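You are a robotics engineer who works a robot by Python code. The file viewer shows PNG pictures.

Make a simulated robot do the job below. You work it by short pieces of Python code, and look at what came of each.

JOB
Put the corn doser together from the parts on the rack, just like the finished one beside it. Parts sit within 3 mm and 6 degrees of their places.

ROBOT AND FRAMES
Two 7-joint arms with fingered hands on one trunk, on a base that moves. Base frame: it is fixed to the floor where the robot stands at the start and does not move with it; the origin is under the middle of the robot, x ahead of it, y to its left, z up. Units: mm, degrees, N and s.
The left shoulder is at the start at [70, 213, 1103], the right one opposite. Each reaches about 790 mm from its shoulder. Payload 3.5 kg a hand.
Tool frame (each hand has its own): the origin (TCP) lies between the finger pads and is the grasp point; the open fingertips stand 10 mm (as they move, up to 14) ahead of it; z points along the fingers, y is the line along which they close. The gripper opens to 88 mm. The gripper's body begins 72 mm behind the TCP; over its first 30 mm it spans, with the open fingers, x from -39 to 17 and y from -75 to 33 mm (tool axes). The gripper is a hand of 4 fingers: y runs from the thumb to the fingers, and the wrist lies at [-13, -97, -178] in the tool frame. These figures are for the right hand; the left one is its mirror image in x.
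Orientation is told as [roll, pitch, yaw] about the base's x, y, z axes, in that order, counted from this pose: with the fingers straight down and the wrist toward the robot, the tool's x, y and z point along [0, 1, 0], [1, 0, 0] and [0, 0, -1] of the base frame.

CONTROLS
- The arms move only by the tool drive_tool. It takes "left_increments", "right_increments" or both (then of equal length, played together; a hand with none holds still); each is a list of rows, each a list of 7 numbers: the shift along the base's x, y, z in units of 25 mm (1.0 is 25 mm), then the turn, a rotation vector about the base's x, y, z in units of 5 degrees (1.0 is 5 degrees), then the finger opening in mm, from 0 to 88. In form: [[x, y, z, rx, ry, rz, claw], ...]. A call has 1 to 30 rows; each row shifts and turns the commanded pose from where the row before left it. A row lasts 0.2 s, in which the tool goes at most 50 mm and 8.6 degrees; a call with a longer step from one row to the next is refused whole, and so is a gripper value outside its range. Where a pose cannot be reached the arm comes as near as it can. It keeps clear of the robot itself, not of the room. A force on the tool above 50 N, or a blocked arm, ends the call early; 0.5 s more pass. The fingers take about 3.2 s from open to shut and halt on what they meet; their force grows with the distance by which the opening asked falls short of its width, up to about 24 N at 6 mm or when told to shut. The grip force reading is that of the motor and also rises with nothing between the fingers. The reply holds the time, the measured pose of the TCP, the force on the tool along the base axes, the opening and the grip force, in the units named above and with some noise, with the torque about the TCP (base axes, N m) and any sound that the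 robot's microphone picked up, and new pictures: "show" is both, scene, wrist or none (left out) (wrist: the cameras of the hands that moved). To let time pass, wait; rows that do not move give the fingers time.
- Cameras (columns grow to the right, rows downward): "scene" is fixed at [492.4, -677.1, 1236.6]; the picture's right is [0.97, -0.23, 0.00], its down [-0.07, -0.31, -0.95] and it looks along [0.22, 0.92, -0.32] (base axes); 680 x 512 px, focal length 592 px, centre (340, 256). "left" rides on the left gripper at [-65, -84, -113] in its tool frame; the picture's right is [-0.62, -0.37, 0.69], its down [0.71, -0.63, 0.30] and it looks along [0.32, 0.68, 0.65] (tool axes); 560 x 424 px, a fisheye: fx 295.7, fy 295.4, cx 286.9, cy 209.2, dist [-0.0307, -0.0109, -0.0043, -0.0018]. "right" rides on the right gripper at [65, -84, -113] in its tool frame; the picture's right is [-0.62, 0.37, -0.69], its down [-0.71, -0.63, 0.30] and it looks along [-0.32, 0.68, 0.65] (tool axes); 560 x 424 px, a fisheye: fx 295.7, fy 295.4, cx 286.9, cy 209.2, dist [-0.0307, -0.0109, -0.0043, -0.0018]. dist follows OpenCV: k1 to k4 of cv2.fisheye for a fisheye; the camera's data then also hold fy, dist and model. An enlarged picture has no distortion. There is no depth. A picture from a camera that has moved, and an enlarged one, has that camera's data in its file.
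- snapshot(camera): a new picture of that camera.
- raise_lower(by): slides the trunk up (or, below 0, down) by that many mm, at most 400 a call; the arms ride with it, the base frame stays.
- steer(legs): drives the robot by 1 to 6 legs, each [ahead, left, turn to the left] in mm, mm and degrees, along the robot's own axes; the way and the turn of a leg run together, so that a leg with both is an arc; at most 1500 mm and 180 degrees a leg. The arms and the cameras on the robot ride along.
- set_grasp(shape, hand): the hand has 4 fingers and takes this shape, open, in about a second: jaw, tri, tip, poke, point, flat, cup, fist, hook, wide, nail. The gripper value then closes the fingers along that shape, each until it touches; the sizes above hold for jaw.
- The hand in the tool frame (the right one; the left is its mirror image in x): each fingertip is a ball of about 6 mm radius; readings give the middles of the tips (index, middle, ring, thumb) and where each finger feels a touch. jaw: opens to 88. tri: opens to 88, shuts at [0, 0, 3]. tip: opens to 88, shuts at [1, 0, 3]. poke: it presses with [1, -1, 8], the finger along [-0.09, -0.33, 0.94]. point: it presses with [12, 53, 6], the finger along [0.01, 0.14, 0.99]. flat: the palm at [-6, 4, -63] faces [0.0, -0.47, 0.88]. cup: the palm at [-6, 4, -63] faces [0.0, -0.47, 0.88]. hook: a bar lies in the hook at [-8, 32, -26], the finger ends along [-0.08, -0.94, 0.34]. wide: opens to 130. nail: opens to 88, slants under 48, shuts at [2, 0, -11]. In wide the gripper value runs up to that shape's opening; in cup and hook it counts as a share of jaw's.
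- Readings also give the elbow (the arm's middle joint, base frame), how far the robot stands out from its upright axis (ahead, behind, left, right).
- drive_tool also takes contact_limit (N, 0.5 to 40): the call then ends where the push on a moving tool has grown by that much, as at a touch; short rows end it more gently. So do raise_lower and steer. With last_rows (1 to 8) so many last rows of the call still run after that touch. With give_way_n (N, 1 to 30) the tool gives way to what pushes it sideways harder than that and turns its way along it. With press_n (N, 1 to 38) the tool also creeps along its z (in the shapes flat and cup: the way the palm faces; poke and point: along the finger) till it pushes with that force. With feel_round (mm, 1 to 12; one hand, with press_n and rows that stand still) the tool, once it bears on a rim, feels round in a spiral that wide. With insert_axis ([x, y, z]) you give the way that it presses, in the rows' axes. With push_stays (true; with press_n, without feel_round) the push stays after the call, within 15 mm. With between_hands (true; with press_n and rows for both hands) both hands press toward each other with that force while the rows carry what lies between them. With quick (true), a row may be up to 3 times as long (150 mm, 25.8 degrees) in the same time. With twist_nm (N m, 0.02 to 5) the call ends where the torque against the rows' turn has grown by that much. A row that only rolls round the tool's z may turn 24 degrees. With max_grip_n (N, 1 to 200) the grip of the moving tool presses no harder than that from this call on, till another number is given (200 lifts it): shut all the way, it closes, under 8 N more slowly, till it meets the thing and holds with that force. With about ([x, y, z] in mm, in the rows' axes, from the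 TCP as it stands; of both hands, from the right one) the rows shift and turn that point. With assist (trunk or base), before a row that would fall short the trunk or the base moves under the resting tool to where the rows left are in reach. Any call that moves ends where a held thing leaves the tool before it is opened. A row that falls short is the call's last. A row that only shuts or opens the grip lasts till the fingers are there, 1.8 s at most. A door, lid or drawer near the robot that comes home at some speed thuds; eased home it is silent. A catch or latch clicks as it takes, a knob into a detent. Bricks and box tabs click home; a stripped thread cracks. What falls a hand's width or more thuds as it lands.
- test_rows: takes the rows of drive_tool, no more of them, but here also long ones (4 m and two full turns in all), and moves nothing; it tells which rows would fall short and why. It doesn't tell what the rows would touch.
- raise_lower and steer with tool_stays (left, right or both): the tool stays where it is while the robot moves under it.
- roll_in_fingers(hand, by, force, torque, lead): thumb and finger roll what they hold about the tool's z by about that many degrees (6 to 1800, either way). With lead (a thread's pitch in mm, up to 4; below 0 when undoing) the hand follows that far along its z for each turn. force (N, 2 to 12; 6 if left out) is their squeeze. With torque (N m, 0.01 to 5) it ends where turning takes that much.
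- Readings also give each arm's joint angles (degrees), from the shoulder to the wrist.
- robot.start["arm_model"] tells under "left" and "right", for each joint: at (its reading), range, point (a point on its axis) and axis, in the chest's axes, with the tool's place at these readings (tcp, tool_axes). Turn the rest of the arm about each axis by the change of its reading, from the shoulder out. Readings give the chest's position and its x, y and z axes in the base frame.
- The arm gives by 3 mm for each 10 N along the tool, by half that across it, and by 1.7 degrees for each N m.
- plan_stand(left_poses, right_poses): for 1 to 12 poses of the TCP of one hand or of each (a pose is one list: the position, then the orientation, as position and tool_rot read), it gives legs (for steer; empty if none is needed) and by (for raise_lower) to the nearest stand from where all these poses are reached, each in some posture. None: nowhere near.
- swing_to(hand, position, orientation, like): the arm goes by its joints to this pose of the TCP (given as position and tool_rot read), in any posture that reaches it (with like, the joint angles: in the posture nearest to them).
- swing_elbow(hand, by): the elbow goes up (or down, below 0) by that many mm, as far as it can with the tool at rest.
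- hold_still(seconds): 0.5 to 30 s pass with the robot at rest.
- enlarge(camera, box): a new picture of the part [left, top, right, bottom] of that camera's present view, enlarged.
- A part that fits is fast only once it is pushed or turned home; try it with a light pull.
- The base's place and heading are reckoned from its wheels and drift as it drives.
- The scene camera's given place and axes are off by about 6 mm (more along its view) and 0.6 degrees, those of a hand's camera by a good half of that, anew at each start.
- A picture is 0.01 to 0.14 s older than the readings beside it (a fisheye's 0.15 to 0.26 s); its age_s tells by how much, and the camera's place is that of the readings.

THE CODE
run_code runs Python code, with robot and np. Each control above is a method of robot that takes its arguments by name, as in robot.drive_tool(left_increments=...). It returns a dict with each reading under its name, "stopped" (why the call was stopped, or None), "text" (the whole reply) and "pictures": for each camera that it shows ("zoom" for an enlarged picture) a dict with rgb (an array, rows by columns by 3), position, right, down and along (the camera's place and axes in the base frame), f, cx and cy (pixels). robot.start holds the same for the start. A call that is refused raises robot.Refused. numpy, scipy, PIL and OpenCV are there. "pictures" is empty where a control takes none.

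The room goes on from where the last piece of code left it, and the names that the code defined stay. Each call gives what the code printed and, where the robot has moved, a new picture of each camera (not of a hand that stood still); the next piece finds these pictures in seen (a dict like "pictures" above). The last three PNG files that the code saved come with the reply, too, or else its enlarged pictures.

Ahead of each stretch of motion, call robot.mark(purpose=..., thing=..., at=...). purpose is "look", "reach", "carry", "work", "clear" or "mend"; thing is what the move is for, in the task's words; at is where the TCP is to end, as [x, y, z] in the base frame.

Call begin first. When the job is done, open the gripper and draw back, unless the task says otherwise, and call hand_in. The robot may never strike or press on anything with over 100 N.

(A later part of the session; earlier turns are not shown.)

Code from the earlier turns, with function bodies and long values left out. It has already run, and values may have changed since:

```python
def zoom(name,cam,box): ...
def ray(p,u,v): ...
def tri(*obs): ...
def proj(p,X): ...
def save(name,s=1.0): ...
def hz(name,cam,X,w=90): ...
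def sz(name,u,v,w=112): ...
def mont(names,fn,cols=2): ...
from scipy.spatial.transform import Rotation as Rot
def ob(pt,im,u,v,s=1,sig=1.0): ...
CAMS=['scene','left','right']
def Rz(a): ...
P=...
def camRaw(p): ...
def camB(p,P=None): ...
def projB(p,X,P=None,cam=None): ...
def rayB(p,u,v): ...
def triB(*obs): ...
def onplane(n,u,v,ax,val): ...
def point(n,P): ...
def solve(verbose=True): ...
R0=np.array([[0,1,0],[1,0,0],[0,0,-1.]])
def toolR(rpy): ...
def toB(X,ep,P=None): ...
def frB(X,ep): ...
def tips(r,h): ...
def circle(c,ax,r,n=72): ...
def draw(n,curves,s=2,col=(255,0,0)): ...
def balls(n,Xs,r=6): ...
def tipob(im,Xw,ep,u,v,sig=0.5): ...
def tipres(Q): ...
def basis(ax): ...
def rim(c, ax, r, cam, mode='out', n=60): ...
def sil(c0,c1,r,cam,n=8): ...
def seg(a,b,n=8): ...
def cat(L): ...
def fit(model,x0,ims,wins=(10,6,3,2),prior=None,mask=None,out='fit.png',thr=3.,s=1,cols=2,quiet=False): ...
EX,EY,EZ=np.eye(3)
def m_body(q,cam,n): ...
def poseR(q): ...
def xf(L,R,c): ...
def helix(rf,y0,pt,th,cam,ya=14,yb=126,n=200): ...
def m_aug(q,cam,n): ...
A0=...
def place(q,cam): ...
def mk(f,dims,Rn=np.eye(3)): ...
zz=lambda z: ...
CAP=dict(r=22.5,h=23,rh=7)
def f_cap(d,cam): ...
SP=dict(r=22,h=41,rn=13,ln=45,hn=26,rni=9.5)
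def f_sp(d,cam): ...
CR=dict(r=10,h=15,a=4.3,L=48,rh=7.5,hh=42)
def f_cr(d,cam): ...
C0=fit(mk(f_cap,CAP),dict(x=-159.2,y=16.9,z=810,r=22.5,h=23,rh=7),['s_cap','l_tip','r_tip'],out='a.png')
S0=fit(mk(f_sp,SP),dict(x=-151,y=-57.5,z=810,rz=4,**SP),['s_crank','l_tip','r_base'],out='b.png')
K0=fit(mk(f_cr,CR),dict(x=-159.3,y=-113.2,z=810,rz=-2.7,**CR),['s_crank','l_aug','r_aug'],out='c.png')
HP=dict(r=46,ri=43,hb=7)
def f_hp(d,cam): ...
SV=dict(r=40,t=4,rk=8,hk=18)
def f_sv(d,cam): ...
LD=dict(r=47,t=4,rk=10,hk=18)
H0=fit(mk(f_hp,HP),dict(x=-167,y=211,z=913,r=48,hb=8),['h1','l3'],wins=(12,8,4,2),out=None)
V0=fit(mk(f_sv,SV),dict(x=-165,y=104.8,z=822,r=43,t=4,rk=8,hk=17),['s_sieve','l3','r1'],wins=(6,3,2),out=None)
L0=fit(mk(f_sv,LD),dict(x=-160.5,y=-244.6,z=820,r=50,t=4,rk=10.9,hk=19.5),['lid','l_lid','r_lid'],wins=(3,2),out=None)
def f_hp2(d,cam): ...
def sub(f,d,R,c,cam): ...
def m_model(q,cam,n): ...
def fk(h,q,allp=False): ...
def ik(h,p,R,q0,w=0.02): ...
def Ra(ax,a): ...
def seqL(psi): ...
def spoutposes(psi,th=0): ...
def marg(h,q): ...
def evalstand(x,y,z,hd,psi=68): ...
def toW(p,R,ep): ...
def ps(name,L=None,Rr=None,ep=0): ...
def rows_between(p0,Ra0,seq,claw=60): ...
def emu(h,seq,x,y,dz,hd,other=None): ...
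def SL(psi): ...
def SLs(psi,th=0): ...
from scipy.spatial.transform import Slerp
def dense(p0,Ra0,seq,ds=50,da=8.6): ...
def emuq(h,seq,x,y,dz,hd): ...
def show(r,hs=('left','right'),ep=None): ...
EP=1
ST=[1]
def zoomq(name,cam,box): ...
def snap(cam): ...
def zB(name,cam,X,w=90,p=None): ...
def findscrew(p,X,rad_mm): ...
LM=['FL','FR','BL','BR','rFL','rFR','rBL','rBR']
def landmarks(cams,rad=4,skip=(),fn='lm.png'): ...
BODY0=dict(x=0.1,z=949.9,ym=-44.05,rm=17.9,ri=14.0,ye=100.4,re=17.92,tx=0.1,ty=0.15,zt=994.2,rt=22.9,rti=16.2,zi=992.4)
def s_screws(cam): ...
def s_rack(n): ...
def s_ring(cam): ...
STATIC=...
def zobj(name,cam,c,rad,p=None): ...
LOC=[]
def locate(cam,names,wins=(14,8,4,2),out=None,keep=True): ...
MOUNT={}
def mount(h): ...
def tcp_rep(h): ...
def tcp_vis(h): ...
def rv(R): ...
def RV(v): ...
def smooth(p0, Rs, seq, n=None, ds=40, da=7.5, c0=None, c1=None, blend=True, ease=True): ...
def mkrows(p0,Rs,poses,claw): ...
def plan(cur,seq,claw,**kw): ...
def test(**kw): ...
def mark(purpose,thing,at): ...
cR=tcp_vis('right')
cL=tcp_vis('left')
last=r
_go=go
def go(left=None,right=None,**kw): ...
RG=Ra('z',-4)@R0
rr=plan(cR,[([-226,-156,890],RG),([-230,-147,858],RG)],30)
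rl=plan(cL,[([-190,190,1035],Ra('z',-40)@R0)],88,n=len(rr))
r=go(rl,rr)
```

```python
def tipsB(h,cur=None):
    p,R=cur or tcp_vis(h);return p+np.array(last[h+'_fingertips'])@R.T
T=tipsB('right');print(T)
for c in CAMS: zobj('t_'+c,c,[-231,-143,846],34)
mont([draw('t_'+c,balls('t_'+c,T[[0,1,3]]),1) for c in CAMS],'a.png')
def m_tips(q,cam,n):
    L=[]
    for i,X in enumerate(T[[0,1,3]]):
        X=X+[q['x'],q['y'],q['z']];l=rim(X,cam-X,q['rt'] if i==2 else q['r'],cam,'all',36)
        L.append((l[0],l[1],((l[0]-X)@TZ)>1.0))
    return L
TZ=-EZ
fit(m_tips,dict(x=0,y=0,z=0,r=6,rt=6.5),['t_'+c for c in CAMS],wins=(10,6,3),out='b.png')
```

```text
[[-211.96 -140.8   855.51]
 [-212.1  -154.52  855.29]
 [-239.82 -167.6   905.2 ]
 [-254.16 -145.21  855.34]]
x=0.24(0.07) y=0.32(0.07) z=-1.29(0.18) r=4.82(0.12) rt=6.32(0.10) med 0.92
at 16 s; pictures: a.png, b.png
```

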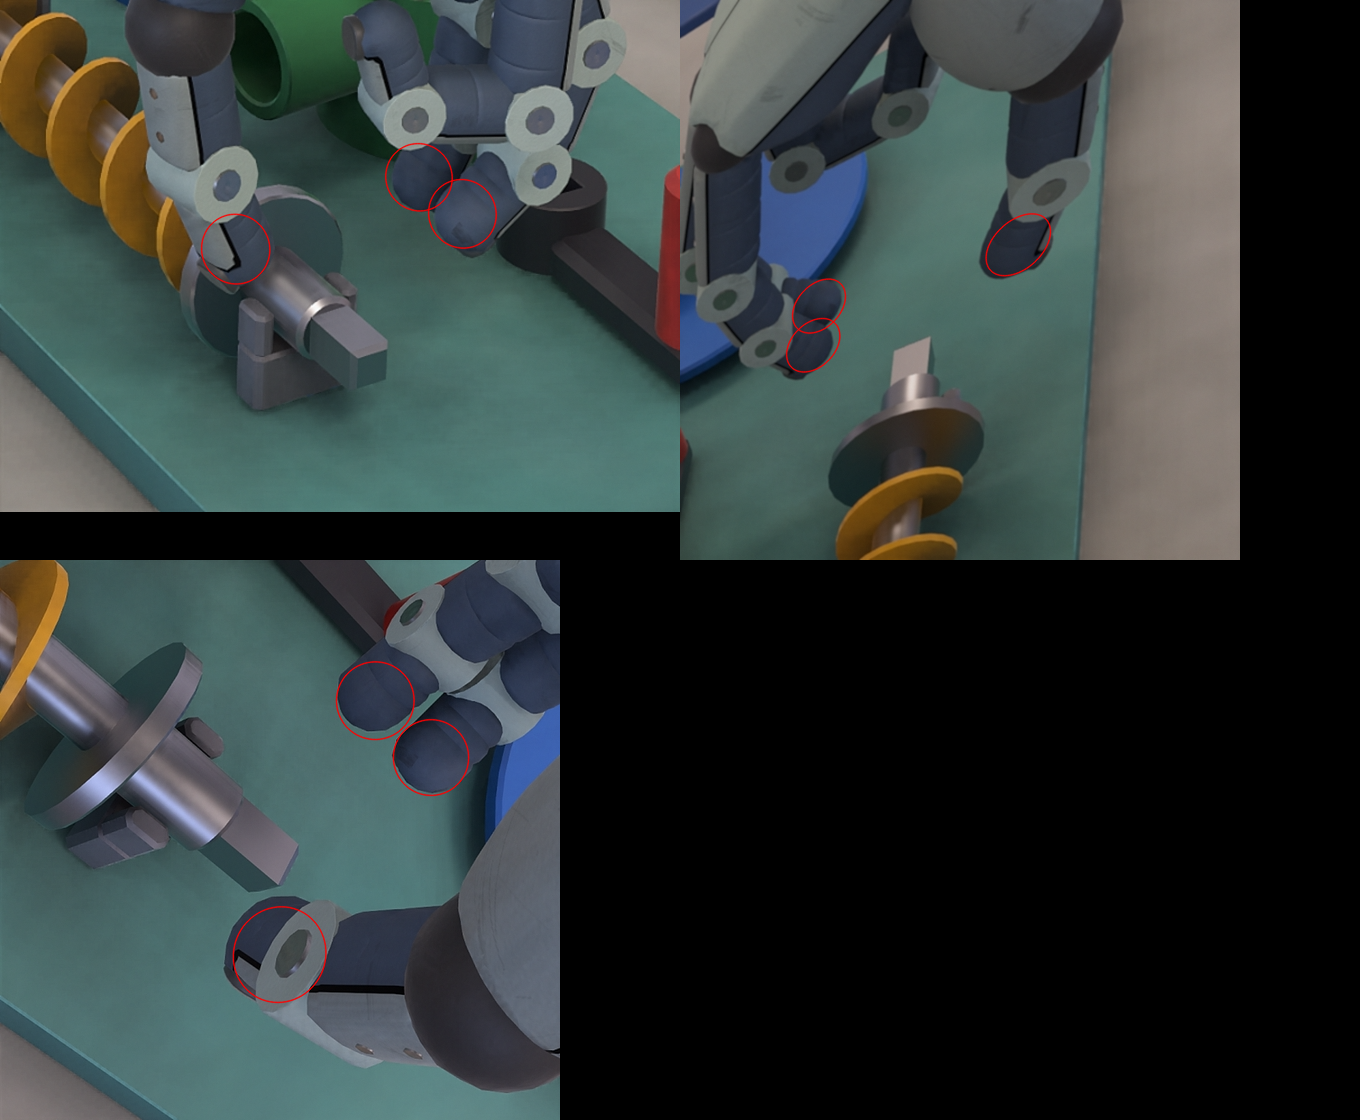

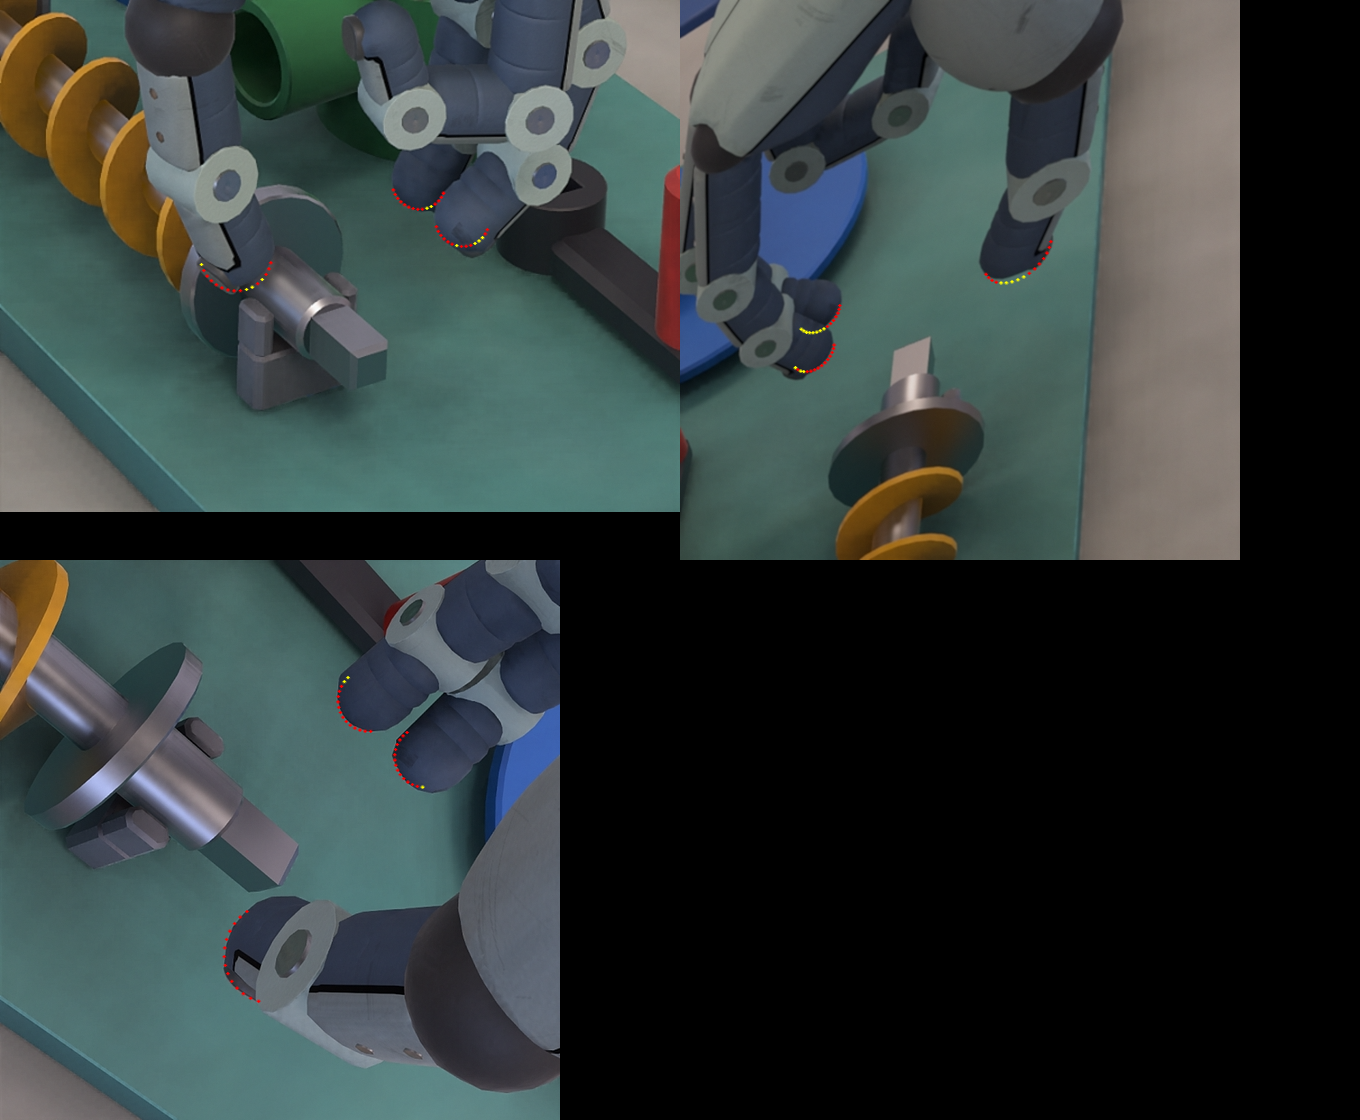

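```python
cR=tcp_vis('right')
rr=plan(cR,[([-230,-147.1,844],RG),([-230,-147.1,831.2],RG)],20,n=6)
r=go(right=rr)
locate('right',['plate','spout','crank','cap','auger'],wins=(20,14,8,4,2))
def rep(h): a=tcp_rep(h);b=tcp_vis(h);print(h,'rep',a[0],rv(a[1]@R0.T),'vis',b[0],rv(b[1]@R0.T));return b
rep('right');T=tipsB('right');print(T)
for c in CAMS: zobj('t_'+c,c,[-231,-140,832],30)
mont([draw('t_'+c,balls('t_'+c,T[[0,1,3]]),1) for c in CAMS],'a.png')
```

```text
t 17.4 stopped: None
  right B [-228.35 -148.21  829.5 ] rot [ 0.1   0.1  -4.04] F [-0.12 -0.07  0.2 ] M [-0.01  0.02  0.02] w 19.2 g 0.0 q [101 -11  43 124  69  43  48]
    tips [[6.7, 15.5, 3.2], [-6.7, 15.1, 3.1], [-21.2, -5.4, -46.8], [-0.1, -15.9, 2.3]]
  extra {"right joints allow a turn about the tool's z of": [200.0, -10.0]}
  chest [357.3, -108.9, 1204.5] base [355.6, -109.0, 11.9]
x=1.00(0.08) y=0.92(0.11) z=-1.77(0.10) a=0.09(0.03) b=-0.12(0.03) c=0.14(0.02) med 0.31
right3 station corr (cam axes) [ 1.49  0.74 -1.48 -0.2   0.02 -0.01] in B [-1.   -0.9   1.78] [-0.09  0.12 -0.14]
right rep [-228.94 -148.11  830.08] [ 0.04  0.02 -4.01] vis [-230.35 -149.39  831.8 ] [-0.06  0.14 -4.14]
[[-214.41 -143.83  828.56]
 [-215.78 -157.17  828.68]
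 [-237.15 -170.11  878.64]
 [-246.22 -148.35  829.54]]
at 17 s; pictures: scene, right, a.png
```

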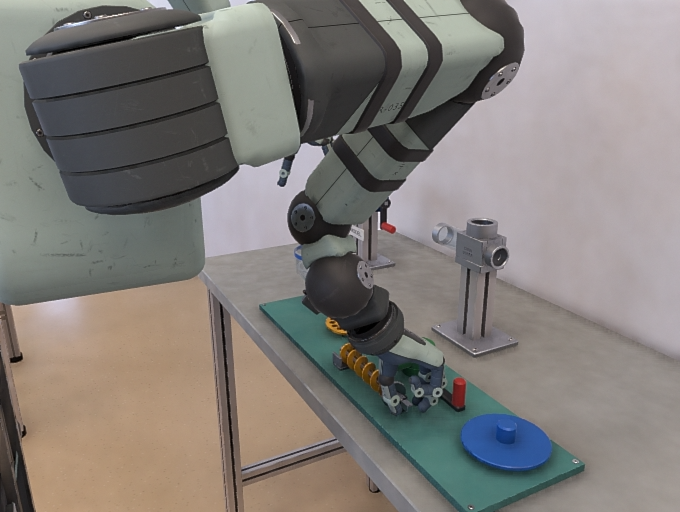

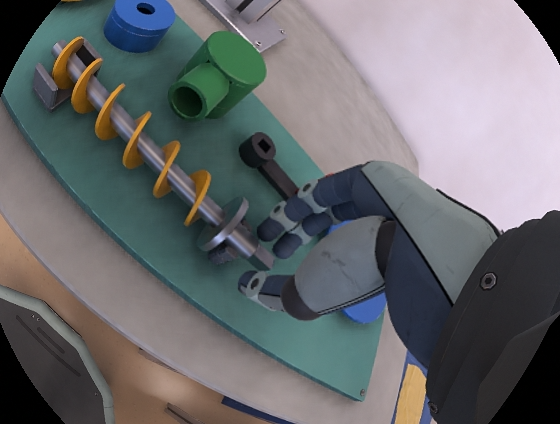

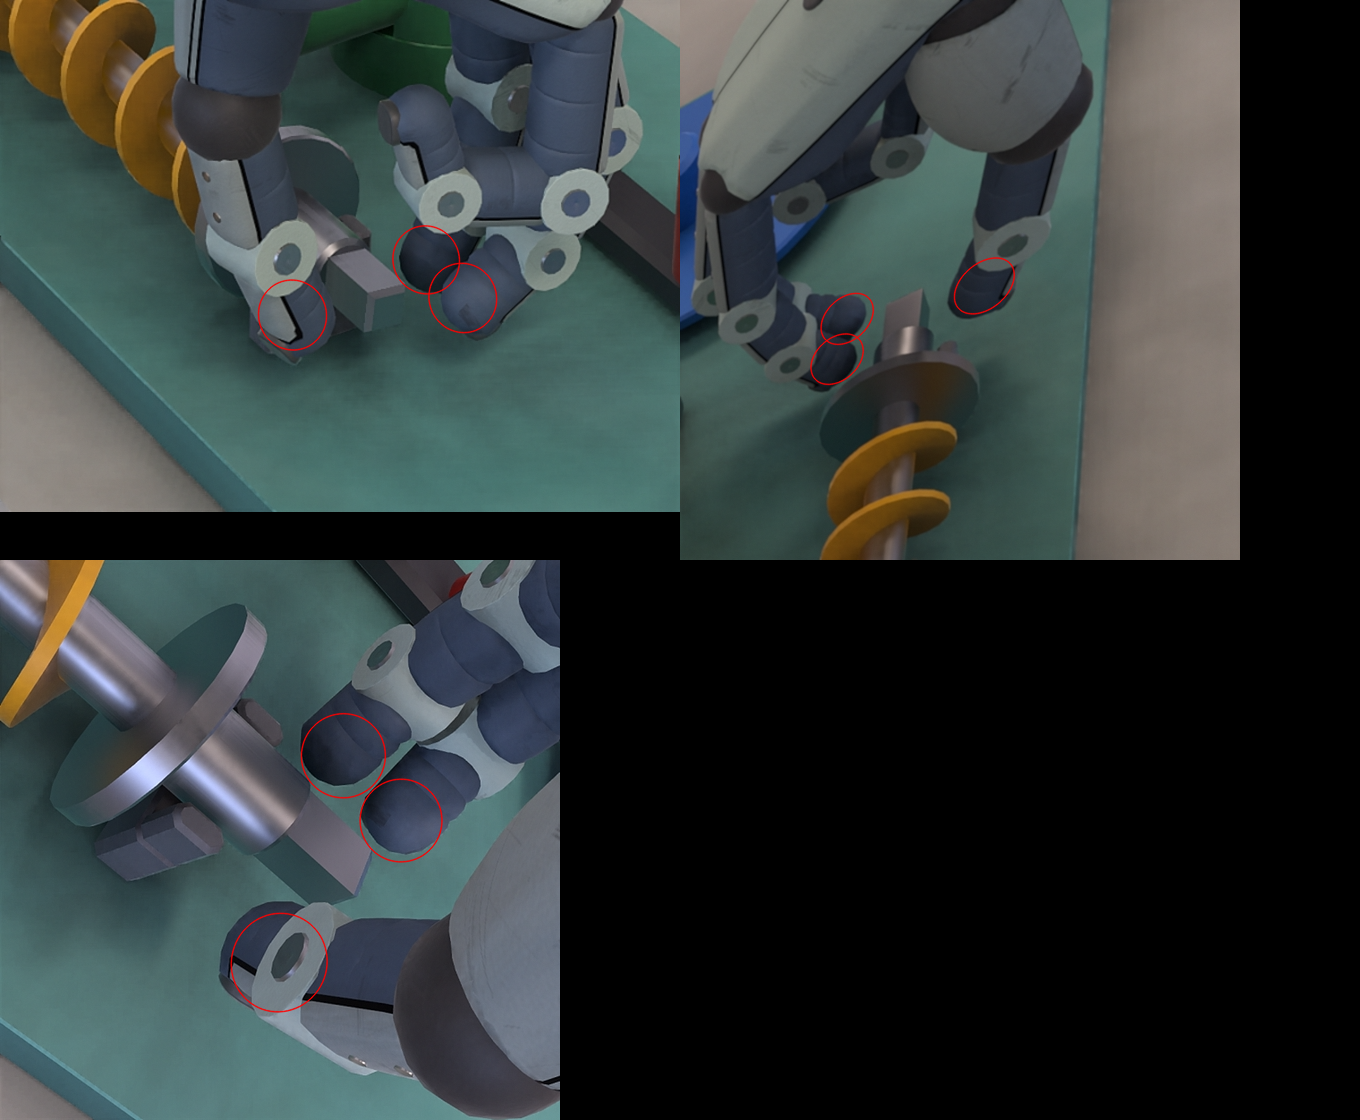

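```python
def step(d,claw,r=(0,0,0),n=1):
    Rb=Rz(P['B%d'%EP][2]);return [[*map(float,Rb@np.array(d,float)/25/n),*map(float,Rb@np.array(r,float)/5/n),float(claw)] for _ in range(n)]
r=go(right=step([0,2.6,-0.4],16,n=2))
locate('right',['plate','spout','crank','cap','auger'],wins=(20,14,8,4,2))
rep('right');T=tipsB('right');print(T)
for c in CAMS: zobj('t_'+c,c,[-231,-140,832],30)
mont([draw('t_'+c,balls('t_'+c,T[[0,1,3]]),1) for c in CAMS],'a.png')
```

```text
t 18.2 stopped: None
  right B [-228.38 -145.21  830.  ] rot [ 0.1  -0.   -4.04] F [ 0.16  0.99 -0.1 ] M [-0.01 -0.05 -0.01] w 16.3 g 0.1 q [101 -12  43 123  69  43  49]
    tips [[7.2, 14.0, 3.8], [-6.8, 14.3, 3.4], [-21.1, -5.9, -45.6], [-0.4, -14.2, 1.8]]
  extra {"right joints allow a turn about the tool's z of": [200.0, -10.0]}
  chest [357.2, -108.7, 1204.5] base [355.5, -109.0, 11.9]
x=1.50(0.08) y=1.31(0.10) z=-2.61(0.10) a=0.24(0.03) b=0.04(0.03) c=0.07(0.02) med 0.39
right4 station corr (cam axes) [ 2.16  1.08 -2.22 -0.1   0.21 -0.09] in B [-1.5  -1.28  2.62] [-0.24 -0.04 -0.07]
right rep [-229.31 -144.82  829.06] [ 0.17  0.07 -4.08] vis [-230.81 -146.71  832.03] [-0.07  0.02 -4.15]
[[-216.33 -140.55  828.22]
 [-217.04 -154.53  828.63]
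 [-238.21 -167.27  877.66]
 [-245.01 -146.08  830.23]]
at 18 s; pictures: scene, right, a.png
```

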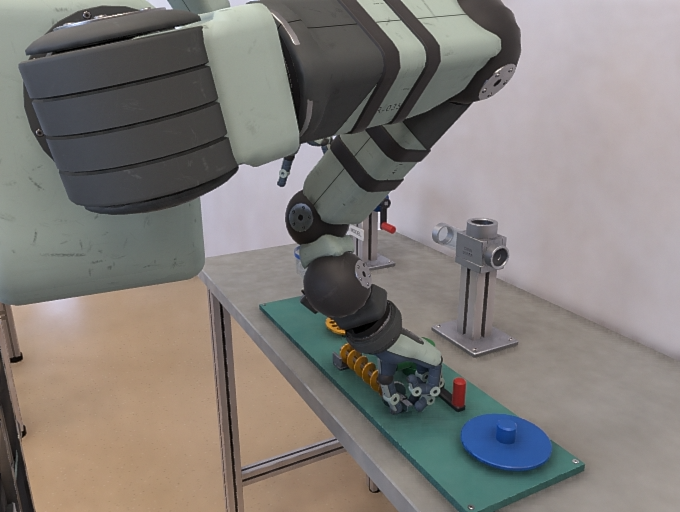

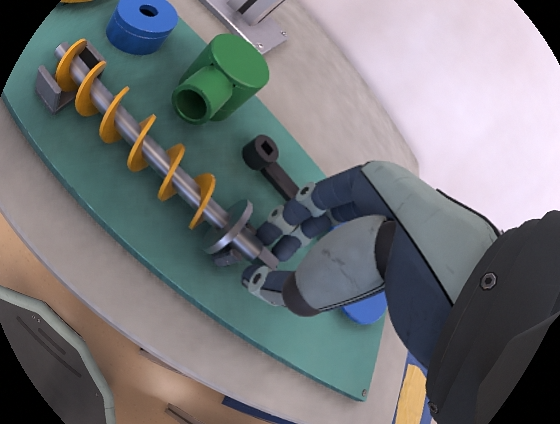

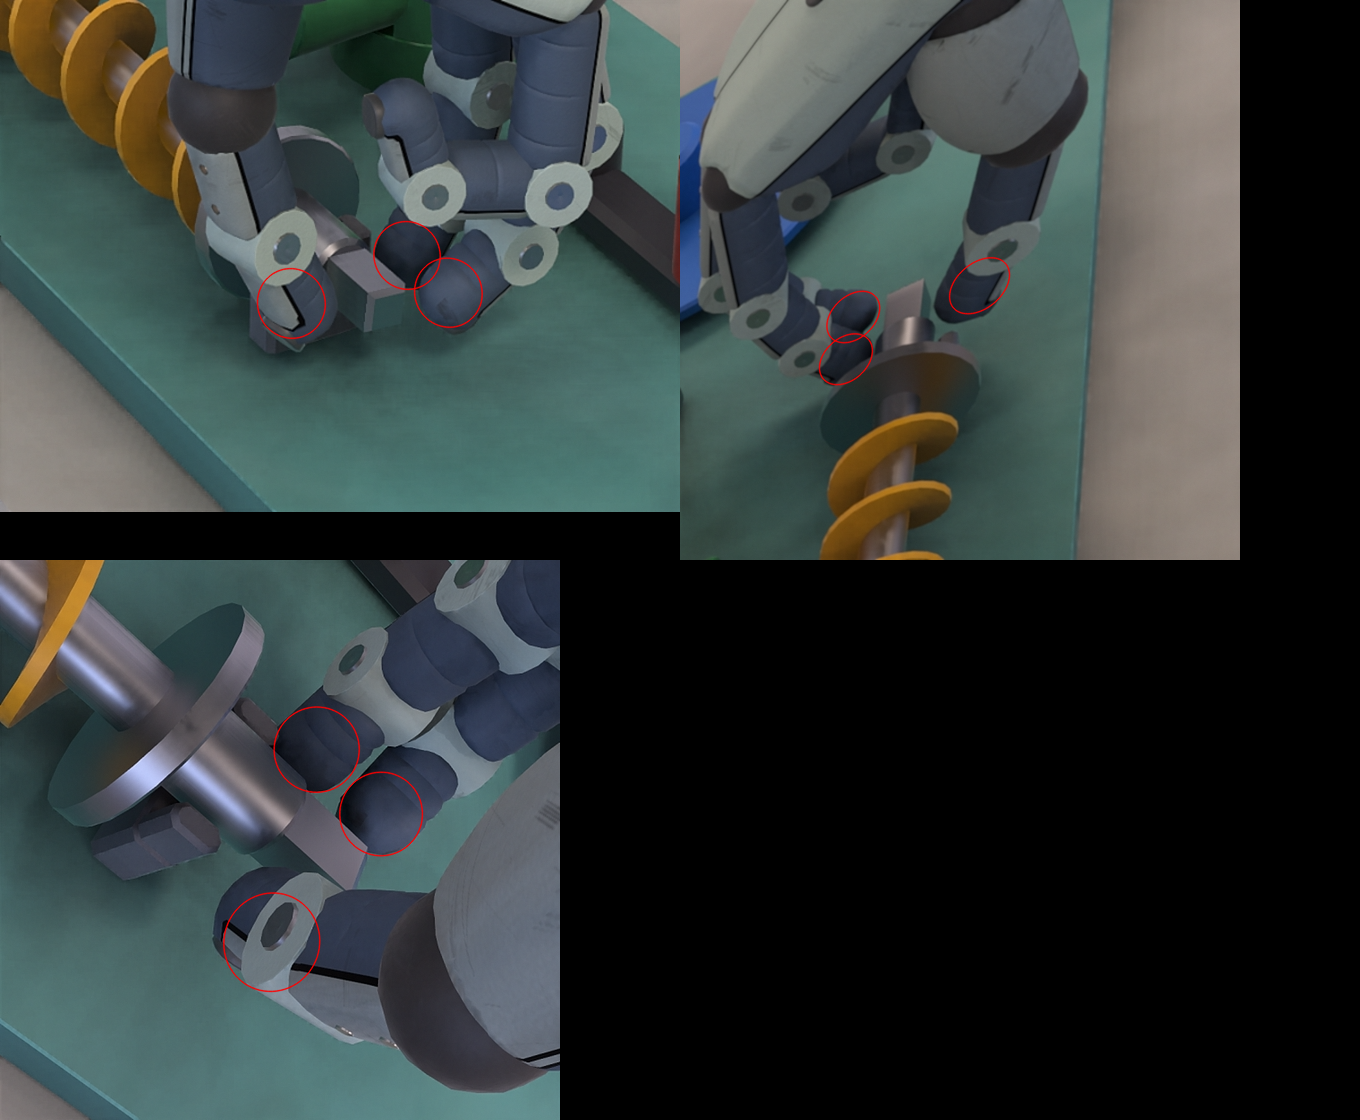

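```python
r=go(right=step([.5,.3,-.7],16)+step([0,0,0],0,n=3))
print(r['text'])
for c in CAMS: zobj('t_'+c,c,[-231,-140,832],30)
mont(['t_'+c for c in CAMS],'a.png')
```

```text
t 20.2 stopped: None
  right B [-230.81 -145.39  829.9 ] rot [ 0.11  0.3  -4.14] F [-3.52  0.   -0.3 ] M [-0.01 -0.01 -0.17] w 0.5 g 23.7 q [101 -12  43 123  69  42  49]
    tips [[8.1, 8.9, 4.3], [-8.7, -5.3, -3.9], [-20.7, -6.4, -52.3], [2.8, -5.3, 0.6]]
  extra {'left_mean force': [0.07, 0.04, -0.18], 'right_mean force': [-1.99, -2.38, 0.23], 'right_touch': [[10.2, 6.2, 3.8], None, None, [2.8, -2.3, 2.5]], "right joints allow a turn about the tool's z of": [200.0, -10.0]}
  chest [356.8, -109.4, 1203.4] base [355.5, -109.0, 11.9]
clock: 20.2
left_position: [672.5, 258.0, 1038.4]
left_tool_rot: [-0.2, -0.4, -25.2]
left_wrist_force: [0.1, 0.5, -0.6]
left_mean force: [0.07, 0.04, -0.18]
left_moment: [0.05, 0.01, 0.03]
left_gripper_width: 87.9
left_grip_force: 0.0
left_shape: jaw
left_fingertips: [[-4.7, 48.2, 2.0], [9.2, 50.1, 3.3], [23.2, 50.4, -0.3], [0.8, -49.8, 1.0]]
left_joint angles: [168.3, 25.0, -31.0, 133.0, -21.9, -12.1, -68.2]
left_elbow: [428.6, 263.0, 1456.9]
right_position: [721.0, -76.6, 829.9]
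right_tool_rot: [0.1, 0.3, 10.7]
right_wrist_force: [-3.4, -0.9, -0.3]
right_mean force: [-1.99, -2.38, 0.23]
right_moment: [-0.01, -0.01, -0.17]
right_gripper_width: 0.5
right_grip_force: 23.7
right_shape: tri
right_fingertips: [[8.1, 8.9, 4.3], [-8.7, -5.3, -3.9], [-20.7, -6.4, -52.3], [2.8, -5.3, 0.6]]
right_touch: [[10.2, 6.2, 3.8], -, -, [2.8, -2.3, 2.5]]
right_joint angles: [101.2, -11.9, 43.2, 123.2, 69.2, 42.4, 48.8]
right_elbow: [728.8, -167.5, 1238.4]
right joints allow a turn about the tool's z of: [200.0, -10.0]
trunk travel left (down, up): [-766.0, 74.0]
robot x, y, heading: [355.5, -109.0, 11.9]
stands out: [452.0, 265.0, 440.0, 275.0]
chest position: [356.8, -109.4, 1203.4]
chest axes: [[0.9784, 0.2067, -0.0018], [-0.2067, 0.9784, -0.001], [0.0015, 0.0014, 1.0]]
at 20 s; pictures: scene, right, a.png
```

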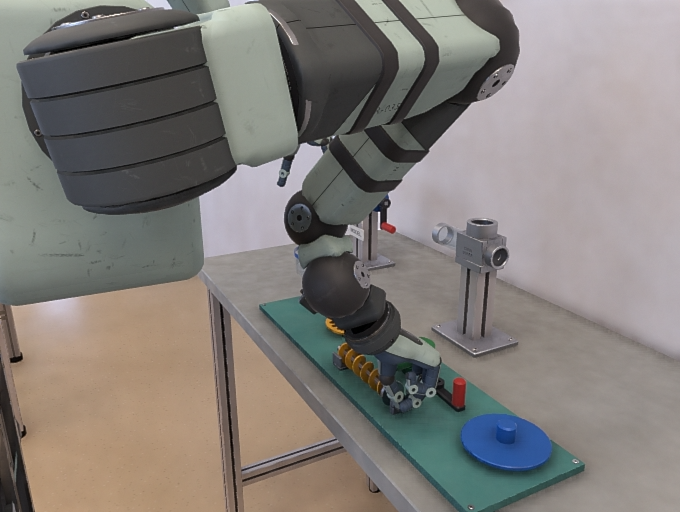

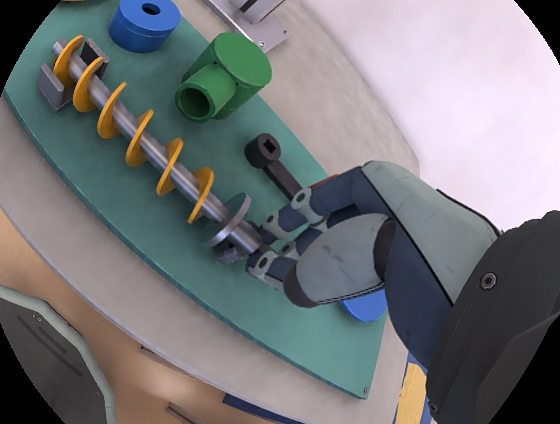

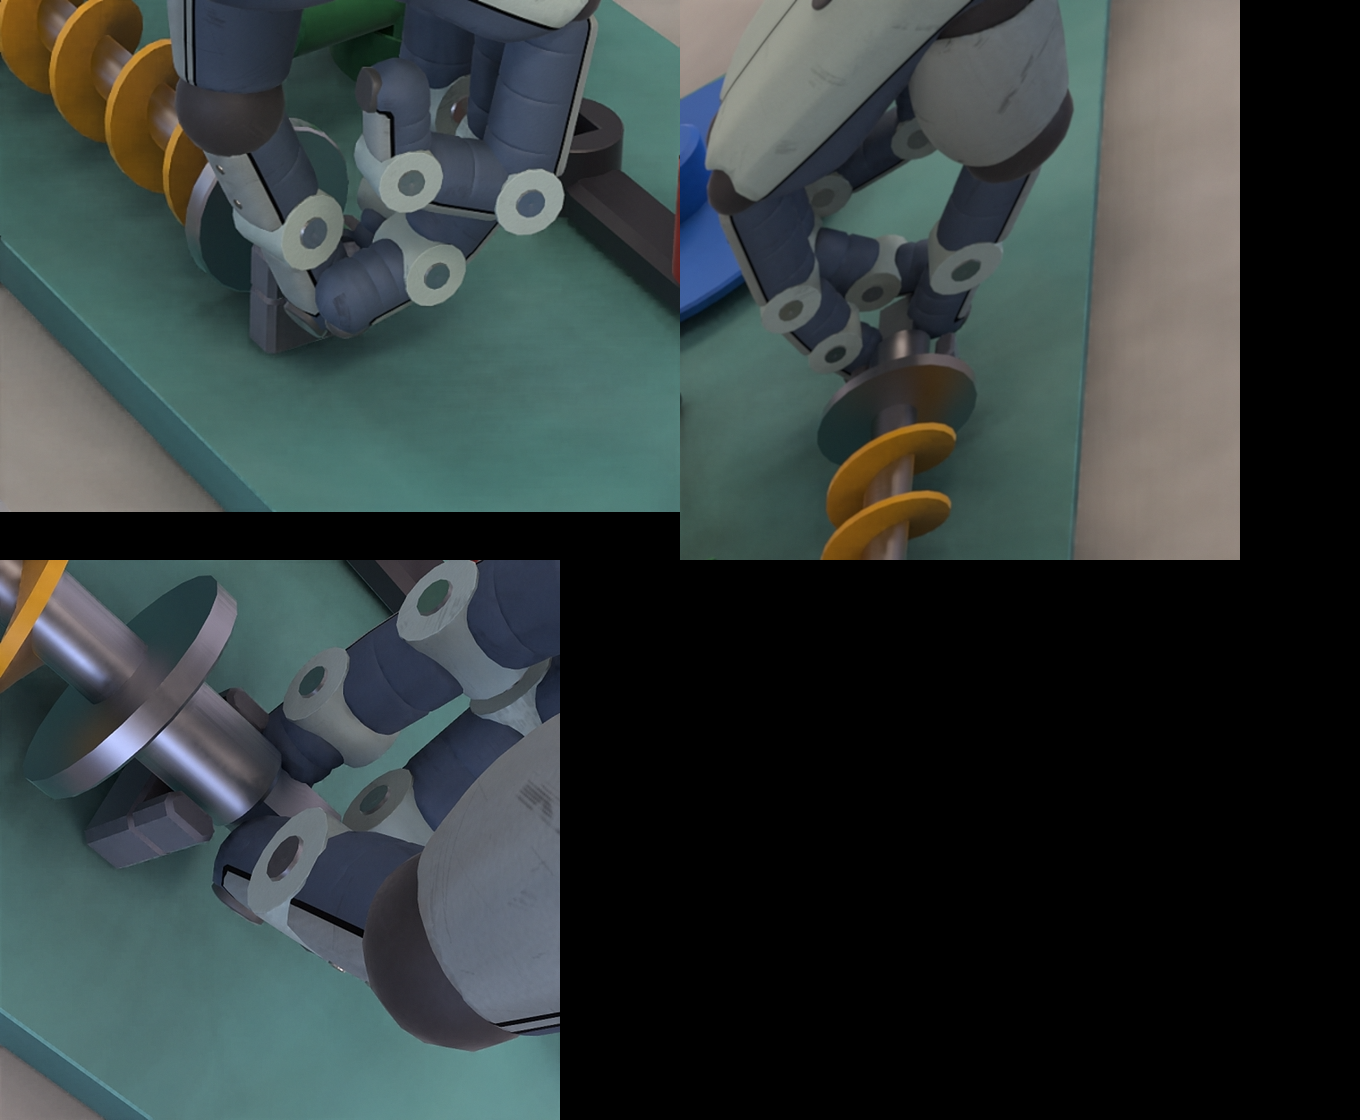

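```python
mark('mend','auger',[-230,-88,831])
cR=(np.array([-230.3,-146.4,831.3]),RG)
rr=step([0,0,0],22)+plan(cR,[([-230,-146,848],RG),([-230,-138,857],RG),([-230,-96,857],R0),([-230,-89,853],R0)],22,n=9)
test(right=rr+step([0,0,-23],22))
r=go(right=rr)
locate('right',['plate','spout','crank','cap','sieve'],wins=(20,14,8,4,2));rep('right')
def fit_aug(q0,cams=CAMS,wins=(14,8,4,2),out='fit.png',parts=((-5,42),(85,62)),sq=1):
    R=poseR(q0);c=np.array([q0['x'],q0['y'],q0['z']]);ims=[]
    for cam in cams:
        for k,(y,rad) in enumerate(parts): n='a%d_%s'%(k,cam);zobj(n,cam,c+R@[0,y,0],rad);ims.append(n)
    return fit(lambda q,cam,n:m_aug({**q,'sq':sq},cam,n),q0,ims,wins=wins,out=out,s=.66,cols=3,prior=dict(ry=10))
A1=fit_aug(dict(x=-230,y=-111.5,z=828.2,rx=0,ry=0,rz=0),wins=(20,14,8,4,2))
```

```text
test {'right': 11} ok
t 24.1 stopped: None
  right B [-228.51  -87.14  851.5 ] rot [ 0.1  -0.   -0.14] F [-0.23  0.68 -0.2 ] M [0.02 0.   0.  ] w 23.7 g 0.0 q [105 -18  50 119  70  35  45]
    tips [[6.6, 16.9, 3.6], [-7.5, 17.4, 3.7], [-20.9, -6.3, -46.9], [0.1, -17.2, 1.7]]
  extra {"right joints allow a turn about the tool's z of": [30.0, -20.0]}
  chest [357.9, -106.8, 1204.7] base [355.5, -109.0, 11.9]
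x=1.38(0.07) y=1.86(0.12) z=-0.05(0.09) a=0.04(0.03) b=0.07(0.02) c=-0.08(0.02) med 0.25
right6 station corr (cam axes) [ 0.68  2.18 -0.37  0.08  0.05 -0.05] in B [-1.37 -1.87  0.05] [-0.04 -0.07  0.08]
right rep [-228.19  -87.31  852.69] [ 0.14  0.09 -0.15] vis [-229.34  -89.13  852.89] [ 0.1   0.02 -0.08]
x=-229.59(0.02) y=-110.68(0.03) z=828.18(0.03) rx=0.13(0.05) ry=11.78(0.43) rz=0.68(0.03) med 0.37
at 24 s; pictures: scene, right, fit.png
```

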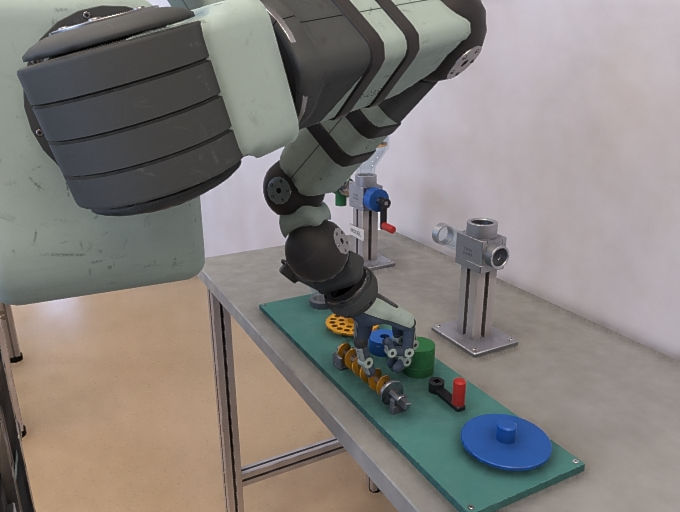

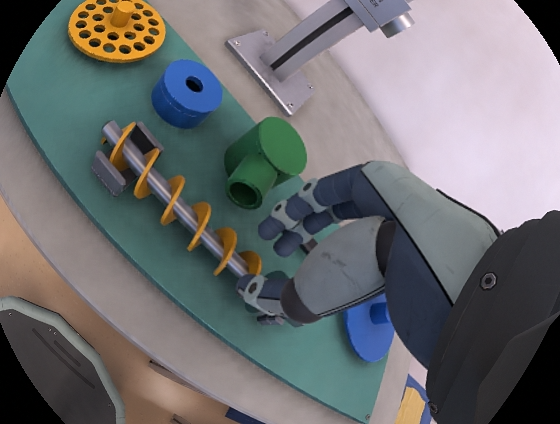

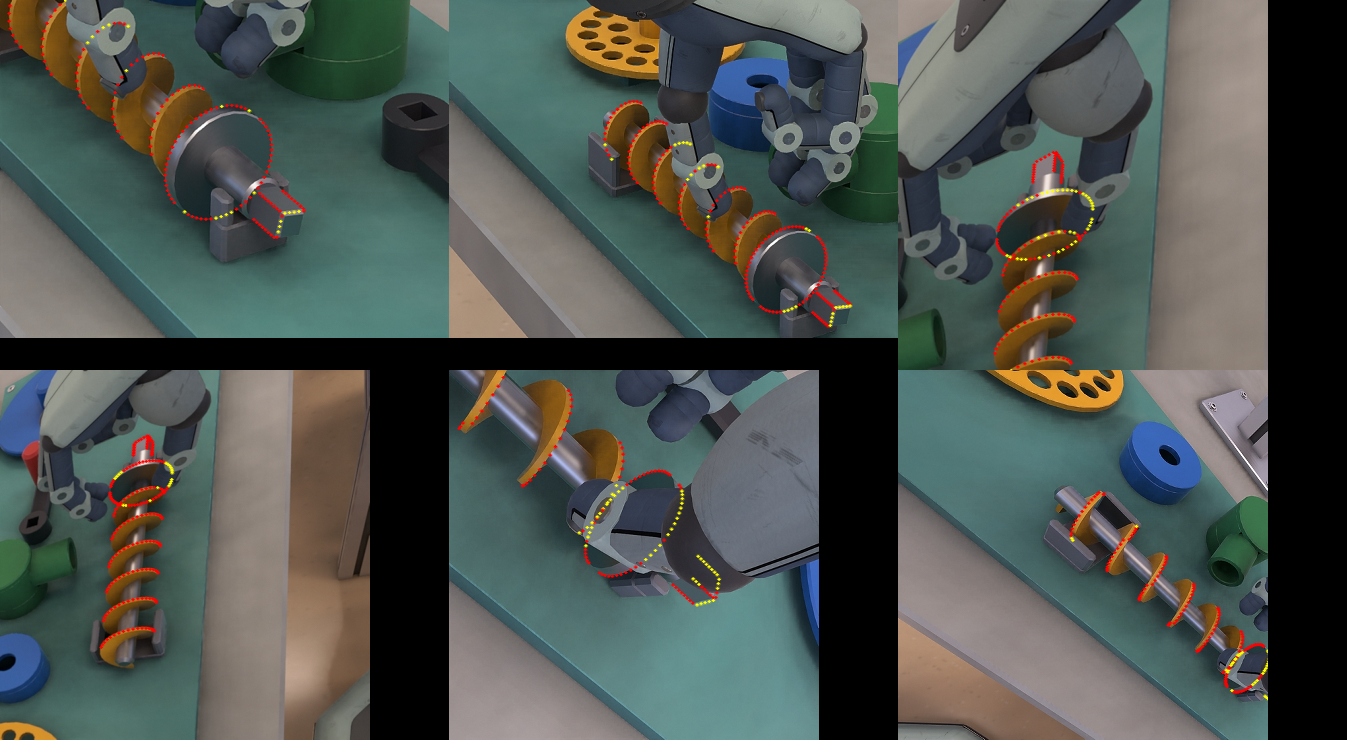

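```python
mark('reach','auger',[-230,-88.4,831])
cR=tcp_vis('right')
r=go(right=plan(cR,[([-230,-88.7,830.6],R0)],22,n=5),contact_limit=5)
locate('right',['plate','spout','cap','sieve'],wins=(20,14,8,4,2));rep('right');T=tipsB('right');print(T)
for c in CAMS: zobj('t_'+c,c,[-225,-88,832],36)
mont([draw('t_'+c,balls('t_'+c,T[[0,1,3]]),1) for c in CAMS],'a.png')
```

```text
t 25.6 stopped: None
  right B [-228.75  -86.87  827.3 ] rot [ 0.2  -0.   -0.04] F [ 0.5  -0.44  0.  ] M [-0.01  0.01 -0.03] w 23.7 g 0.0 q [101 -19  47 116  68  38  44]
    tips [[6.6, 16.9, 3.6], [-7.5, 17.4, 3.7], [-20.9, -6.3, -46.9], [0.1, -17.2, 1.7]]
  extra {"right joints allow a turn about the tool's z of": [20.0, -170.0]}
  chest [357.9, -106.8, 1204.6] base [355.5, -109.0, 11.9]
x=1.71(0.07) y=1.24(0.14) z=-1.38(0.10) a=-0.11(0.04) b=-0.04(0.02) c=-0.10(0.03) med 0.24
right7 station corr (cam axes) [ 1.1   1.55 -1.66  0.08 -0.13 -0.01] in B [-1.7  -1.26  1.38] [0.11 0.04 0.1 ]
right rep [-228.47  -87.2   829.14] [ 0.04  0.03 -0.14] vis [-230.14  -88.08  830.33] [ 0.15  0.07 -0.03]
[[-213.24  -81.48  826.73]
 [-212.75  -95.58  826.59]
 [-236.4  -109.1   877.19]
 [-247.35  -87.97  828.66]]
at 26 s; pictures: scene, right, a.png
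```

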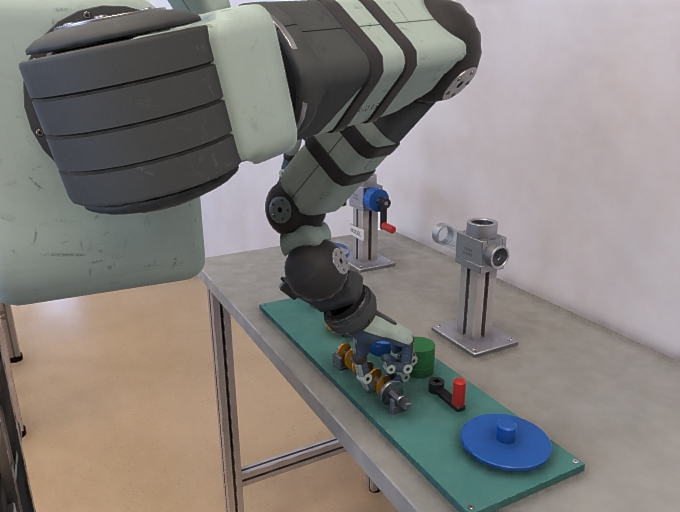

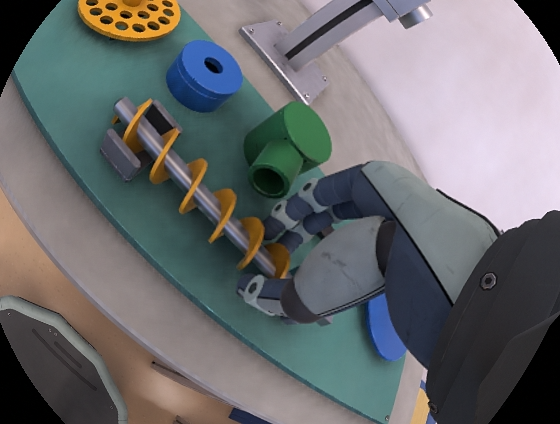

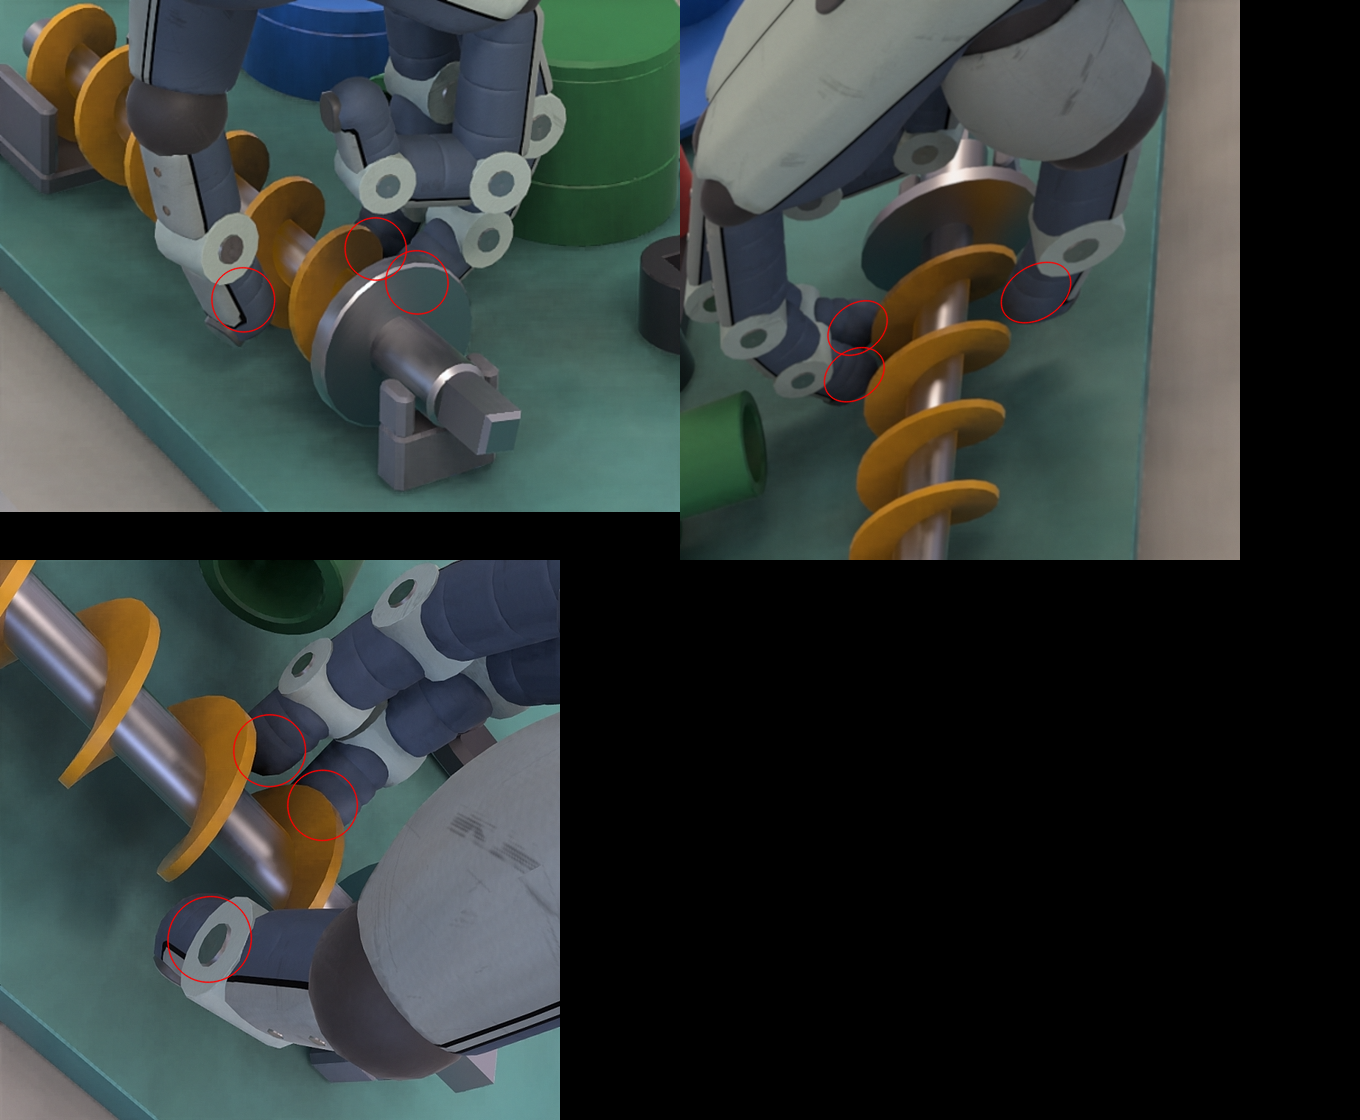

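```python
r=go(right=step([0,0,0],0,n=3),max_grip_n=14)
locate('right',['plate','spout','cap','sieve'],wins=(20,14,8,4,2));rep('right')
A2=fit_aug(A1,out=None)
for c in CAMS: zobj('t_'+c,c,[-225,-88,832],36)
mont(['t_'+c for c in CAMS],'a.png')
```

```text
t 27.6 stopped: None
  right B [-228.6  -86.7  829. ] rot [ 0.    0.1  -0.24] F [-0.46  0.22 -0.3 ] M [-0.04 -0.02 -0.03] w 4.1 g 14.5 q [101 -19  47 116  68  38  44]
    tips [[8.9, 6.4, 4.2], [-7.1, 6.3, 3.2], [-21.1, -4.7, -52.7], [-0.7, -9.9, 2.2]]
  extra {'left_mean force': [-0.07, -0.06, -0.02], 'right_mean force': [0.5, 0.13, -0.04], 'right_touch': [[9.4, 2.8, 2.3], [-6.8, 2.6, 1.3], None, [0.0, -5.8, 0.7]], "right joints allow a turn about the tool's z of": [20.0, -170.0]}
  chest [358.0, -106.9, 1204.6] base [355.5, -109.0, 11.9]
x=0.58(0.07) y=0.83(0.14) z=-0.79(0.10) a=0.02(0.04) b=-0.01(0.02) c=-0.06(0.03) med 0.25
right8 station corr (cam axes) [ 0.85  0.72 -0.65  0.03 -0.01 -0.06] in B [-0.58 -0.83  0.79] [-0.02  0.01  0.06]
right rep [-229.32  -87.24  828.46] [ 0.16  0.09 -0.14] vis [-229.85  -88.04  829.27] [ 0.13  0.1  -0.08]
x=-230.75(0.03) y=-110.46(0.03) z=830.32(0.03) rx=-0.69(0.05) ry=15.65(0.45) rz=0.18(0.03) med 0.38
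at 28 s; pictures: scene, right, a.png
```

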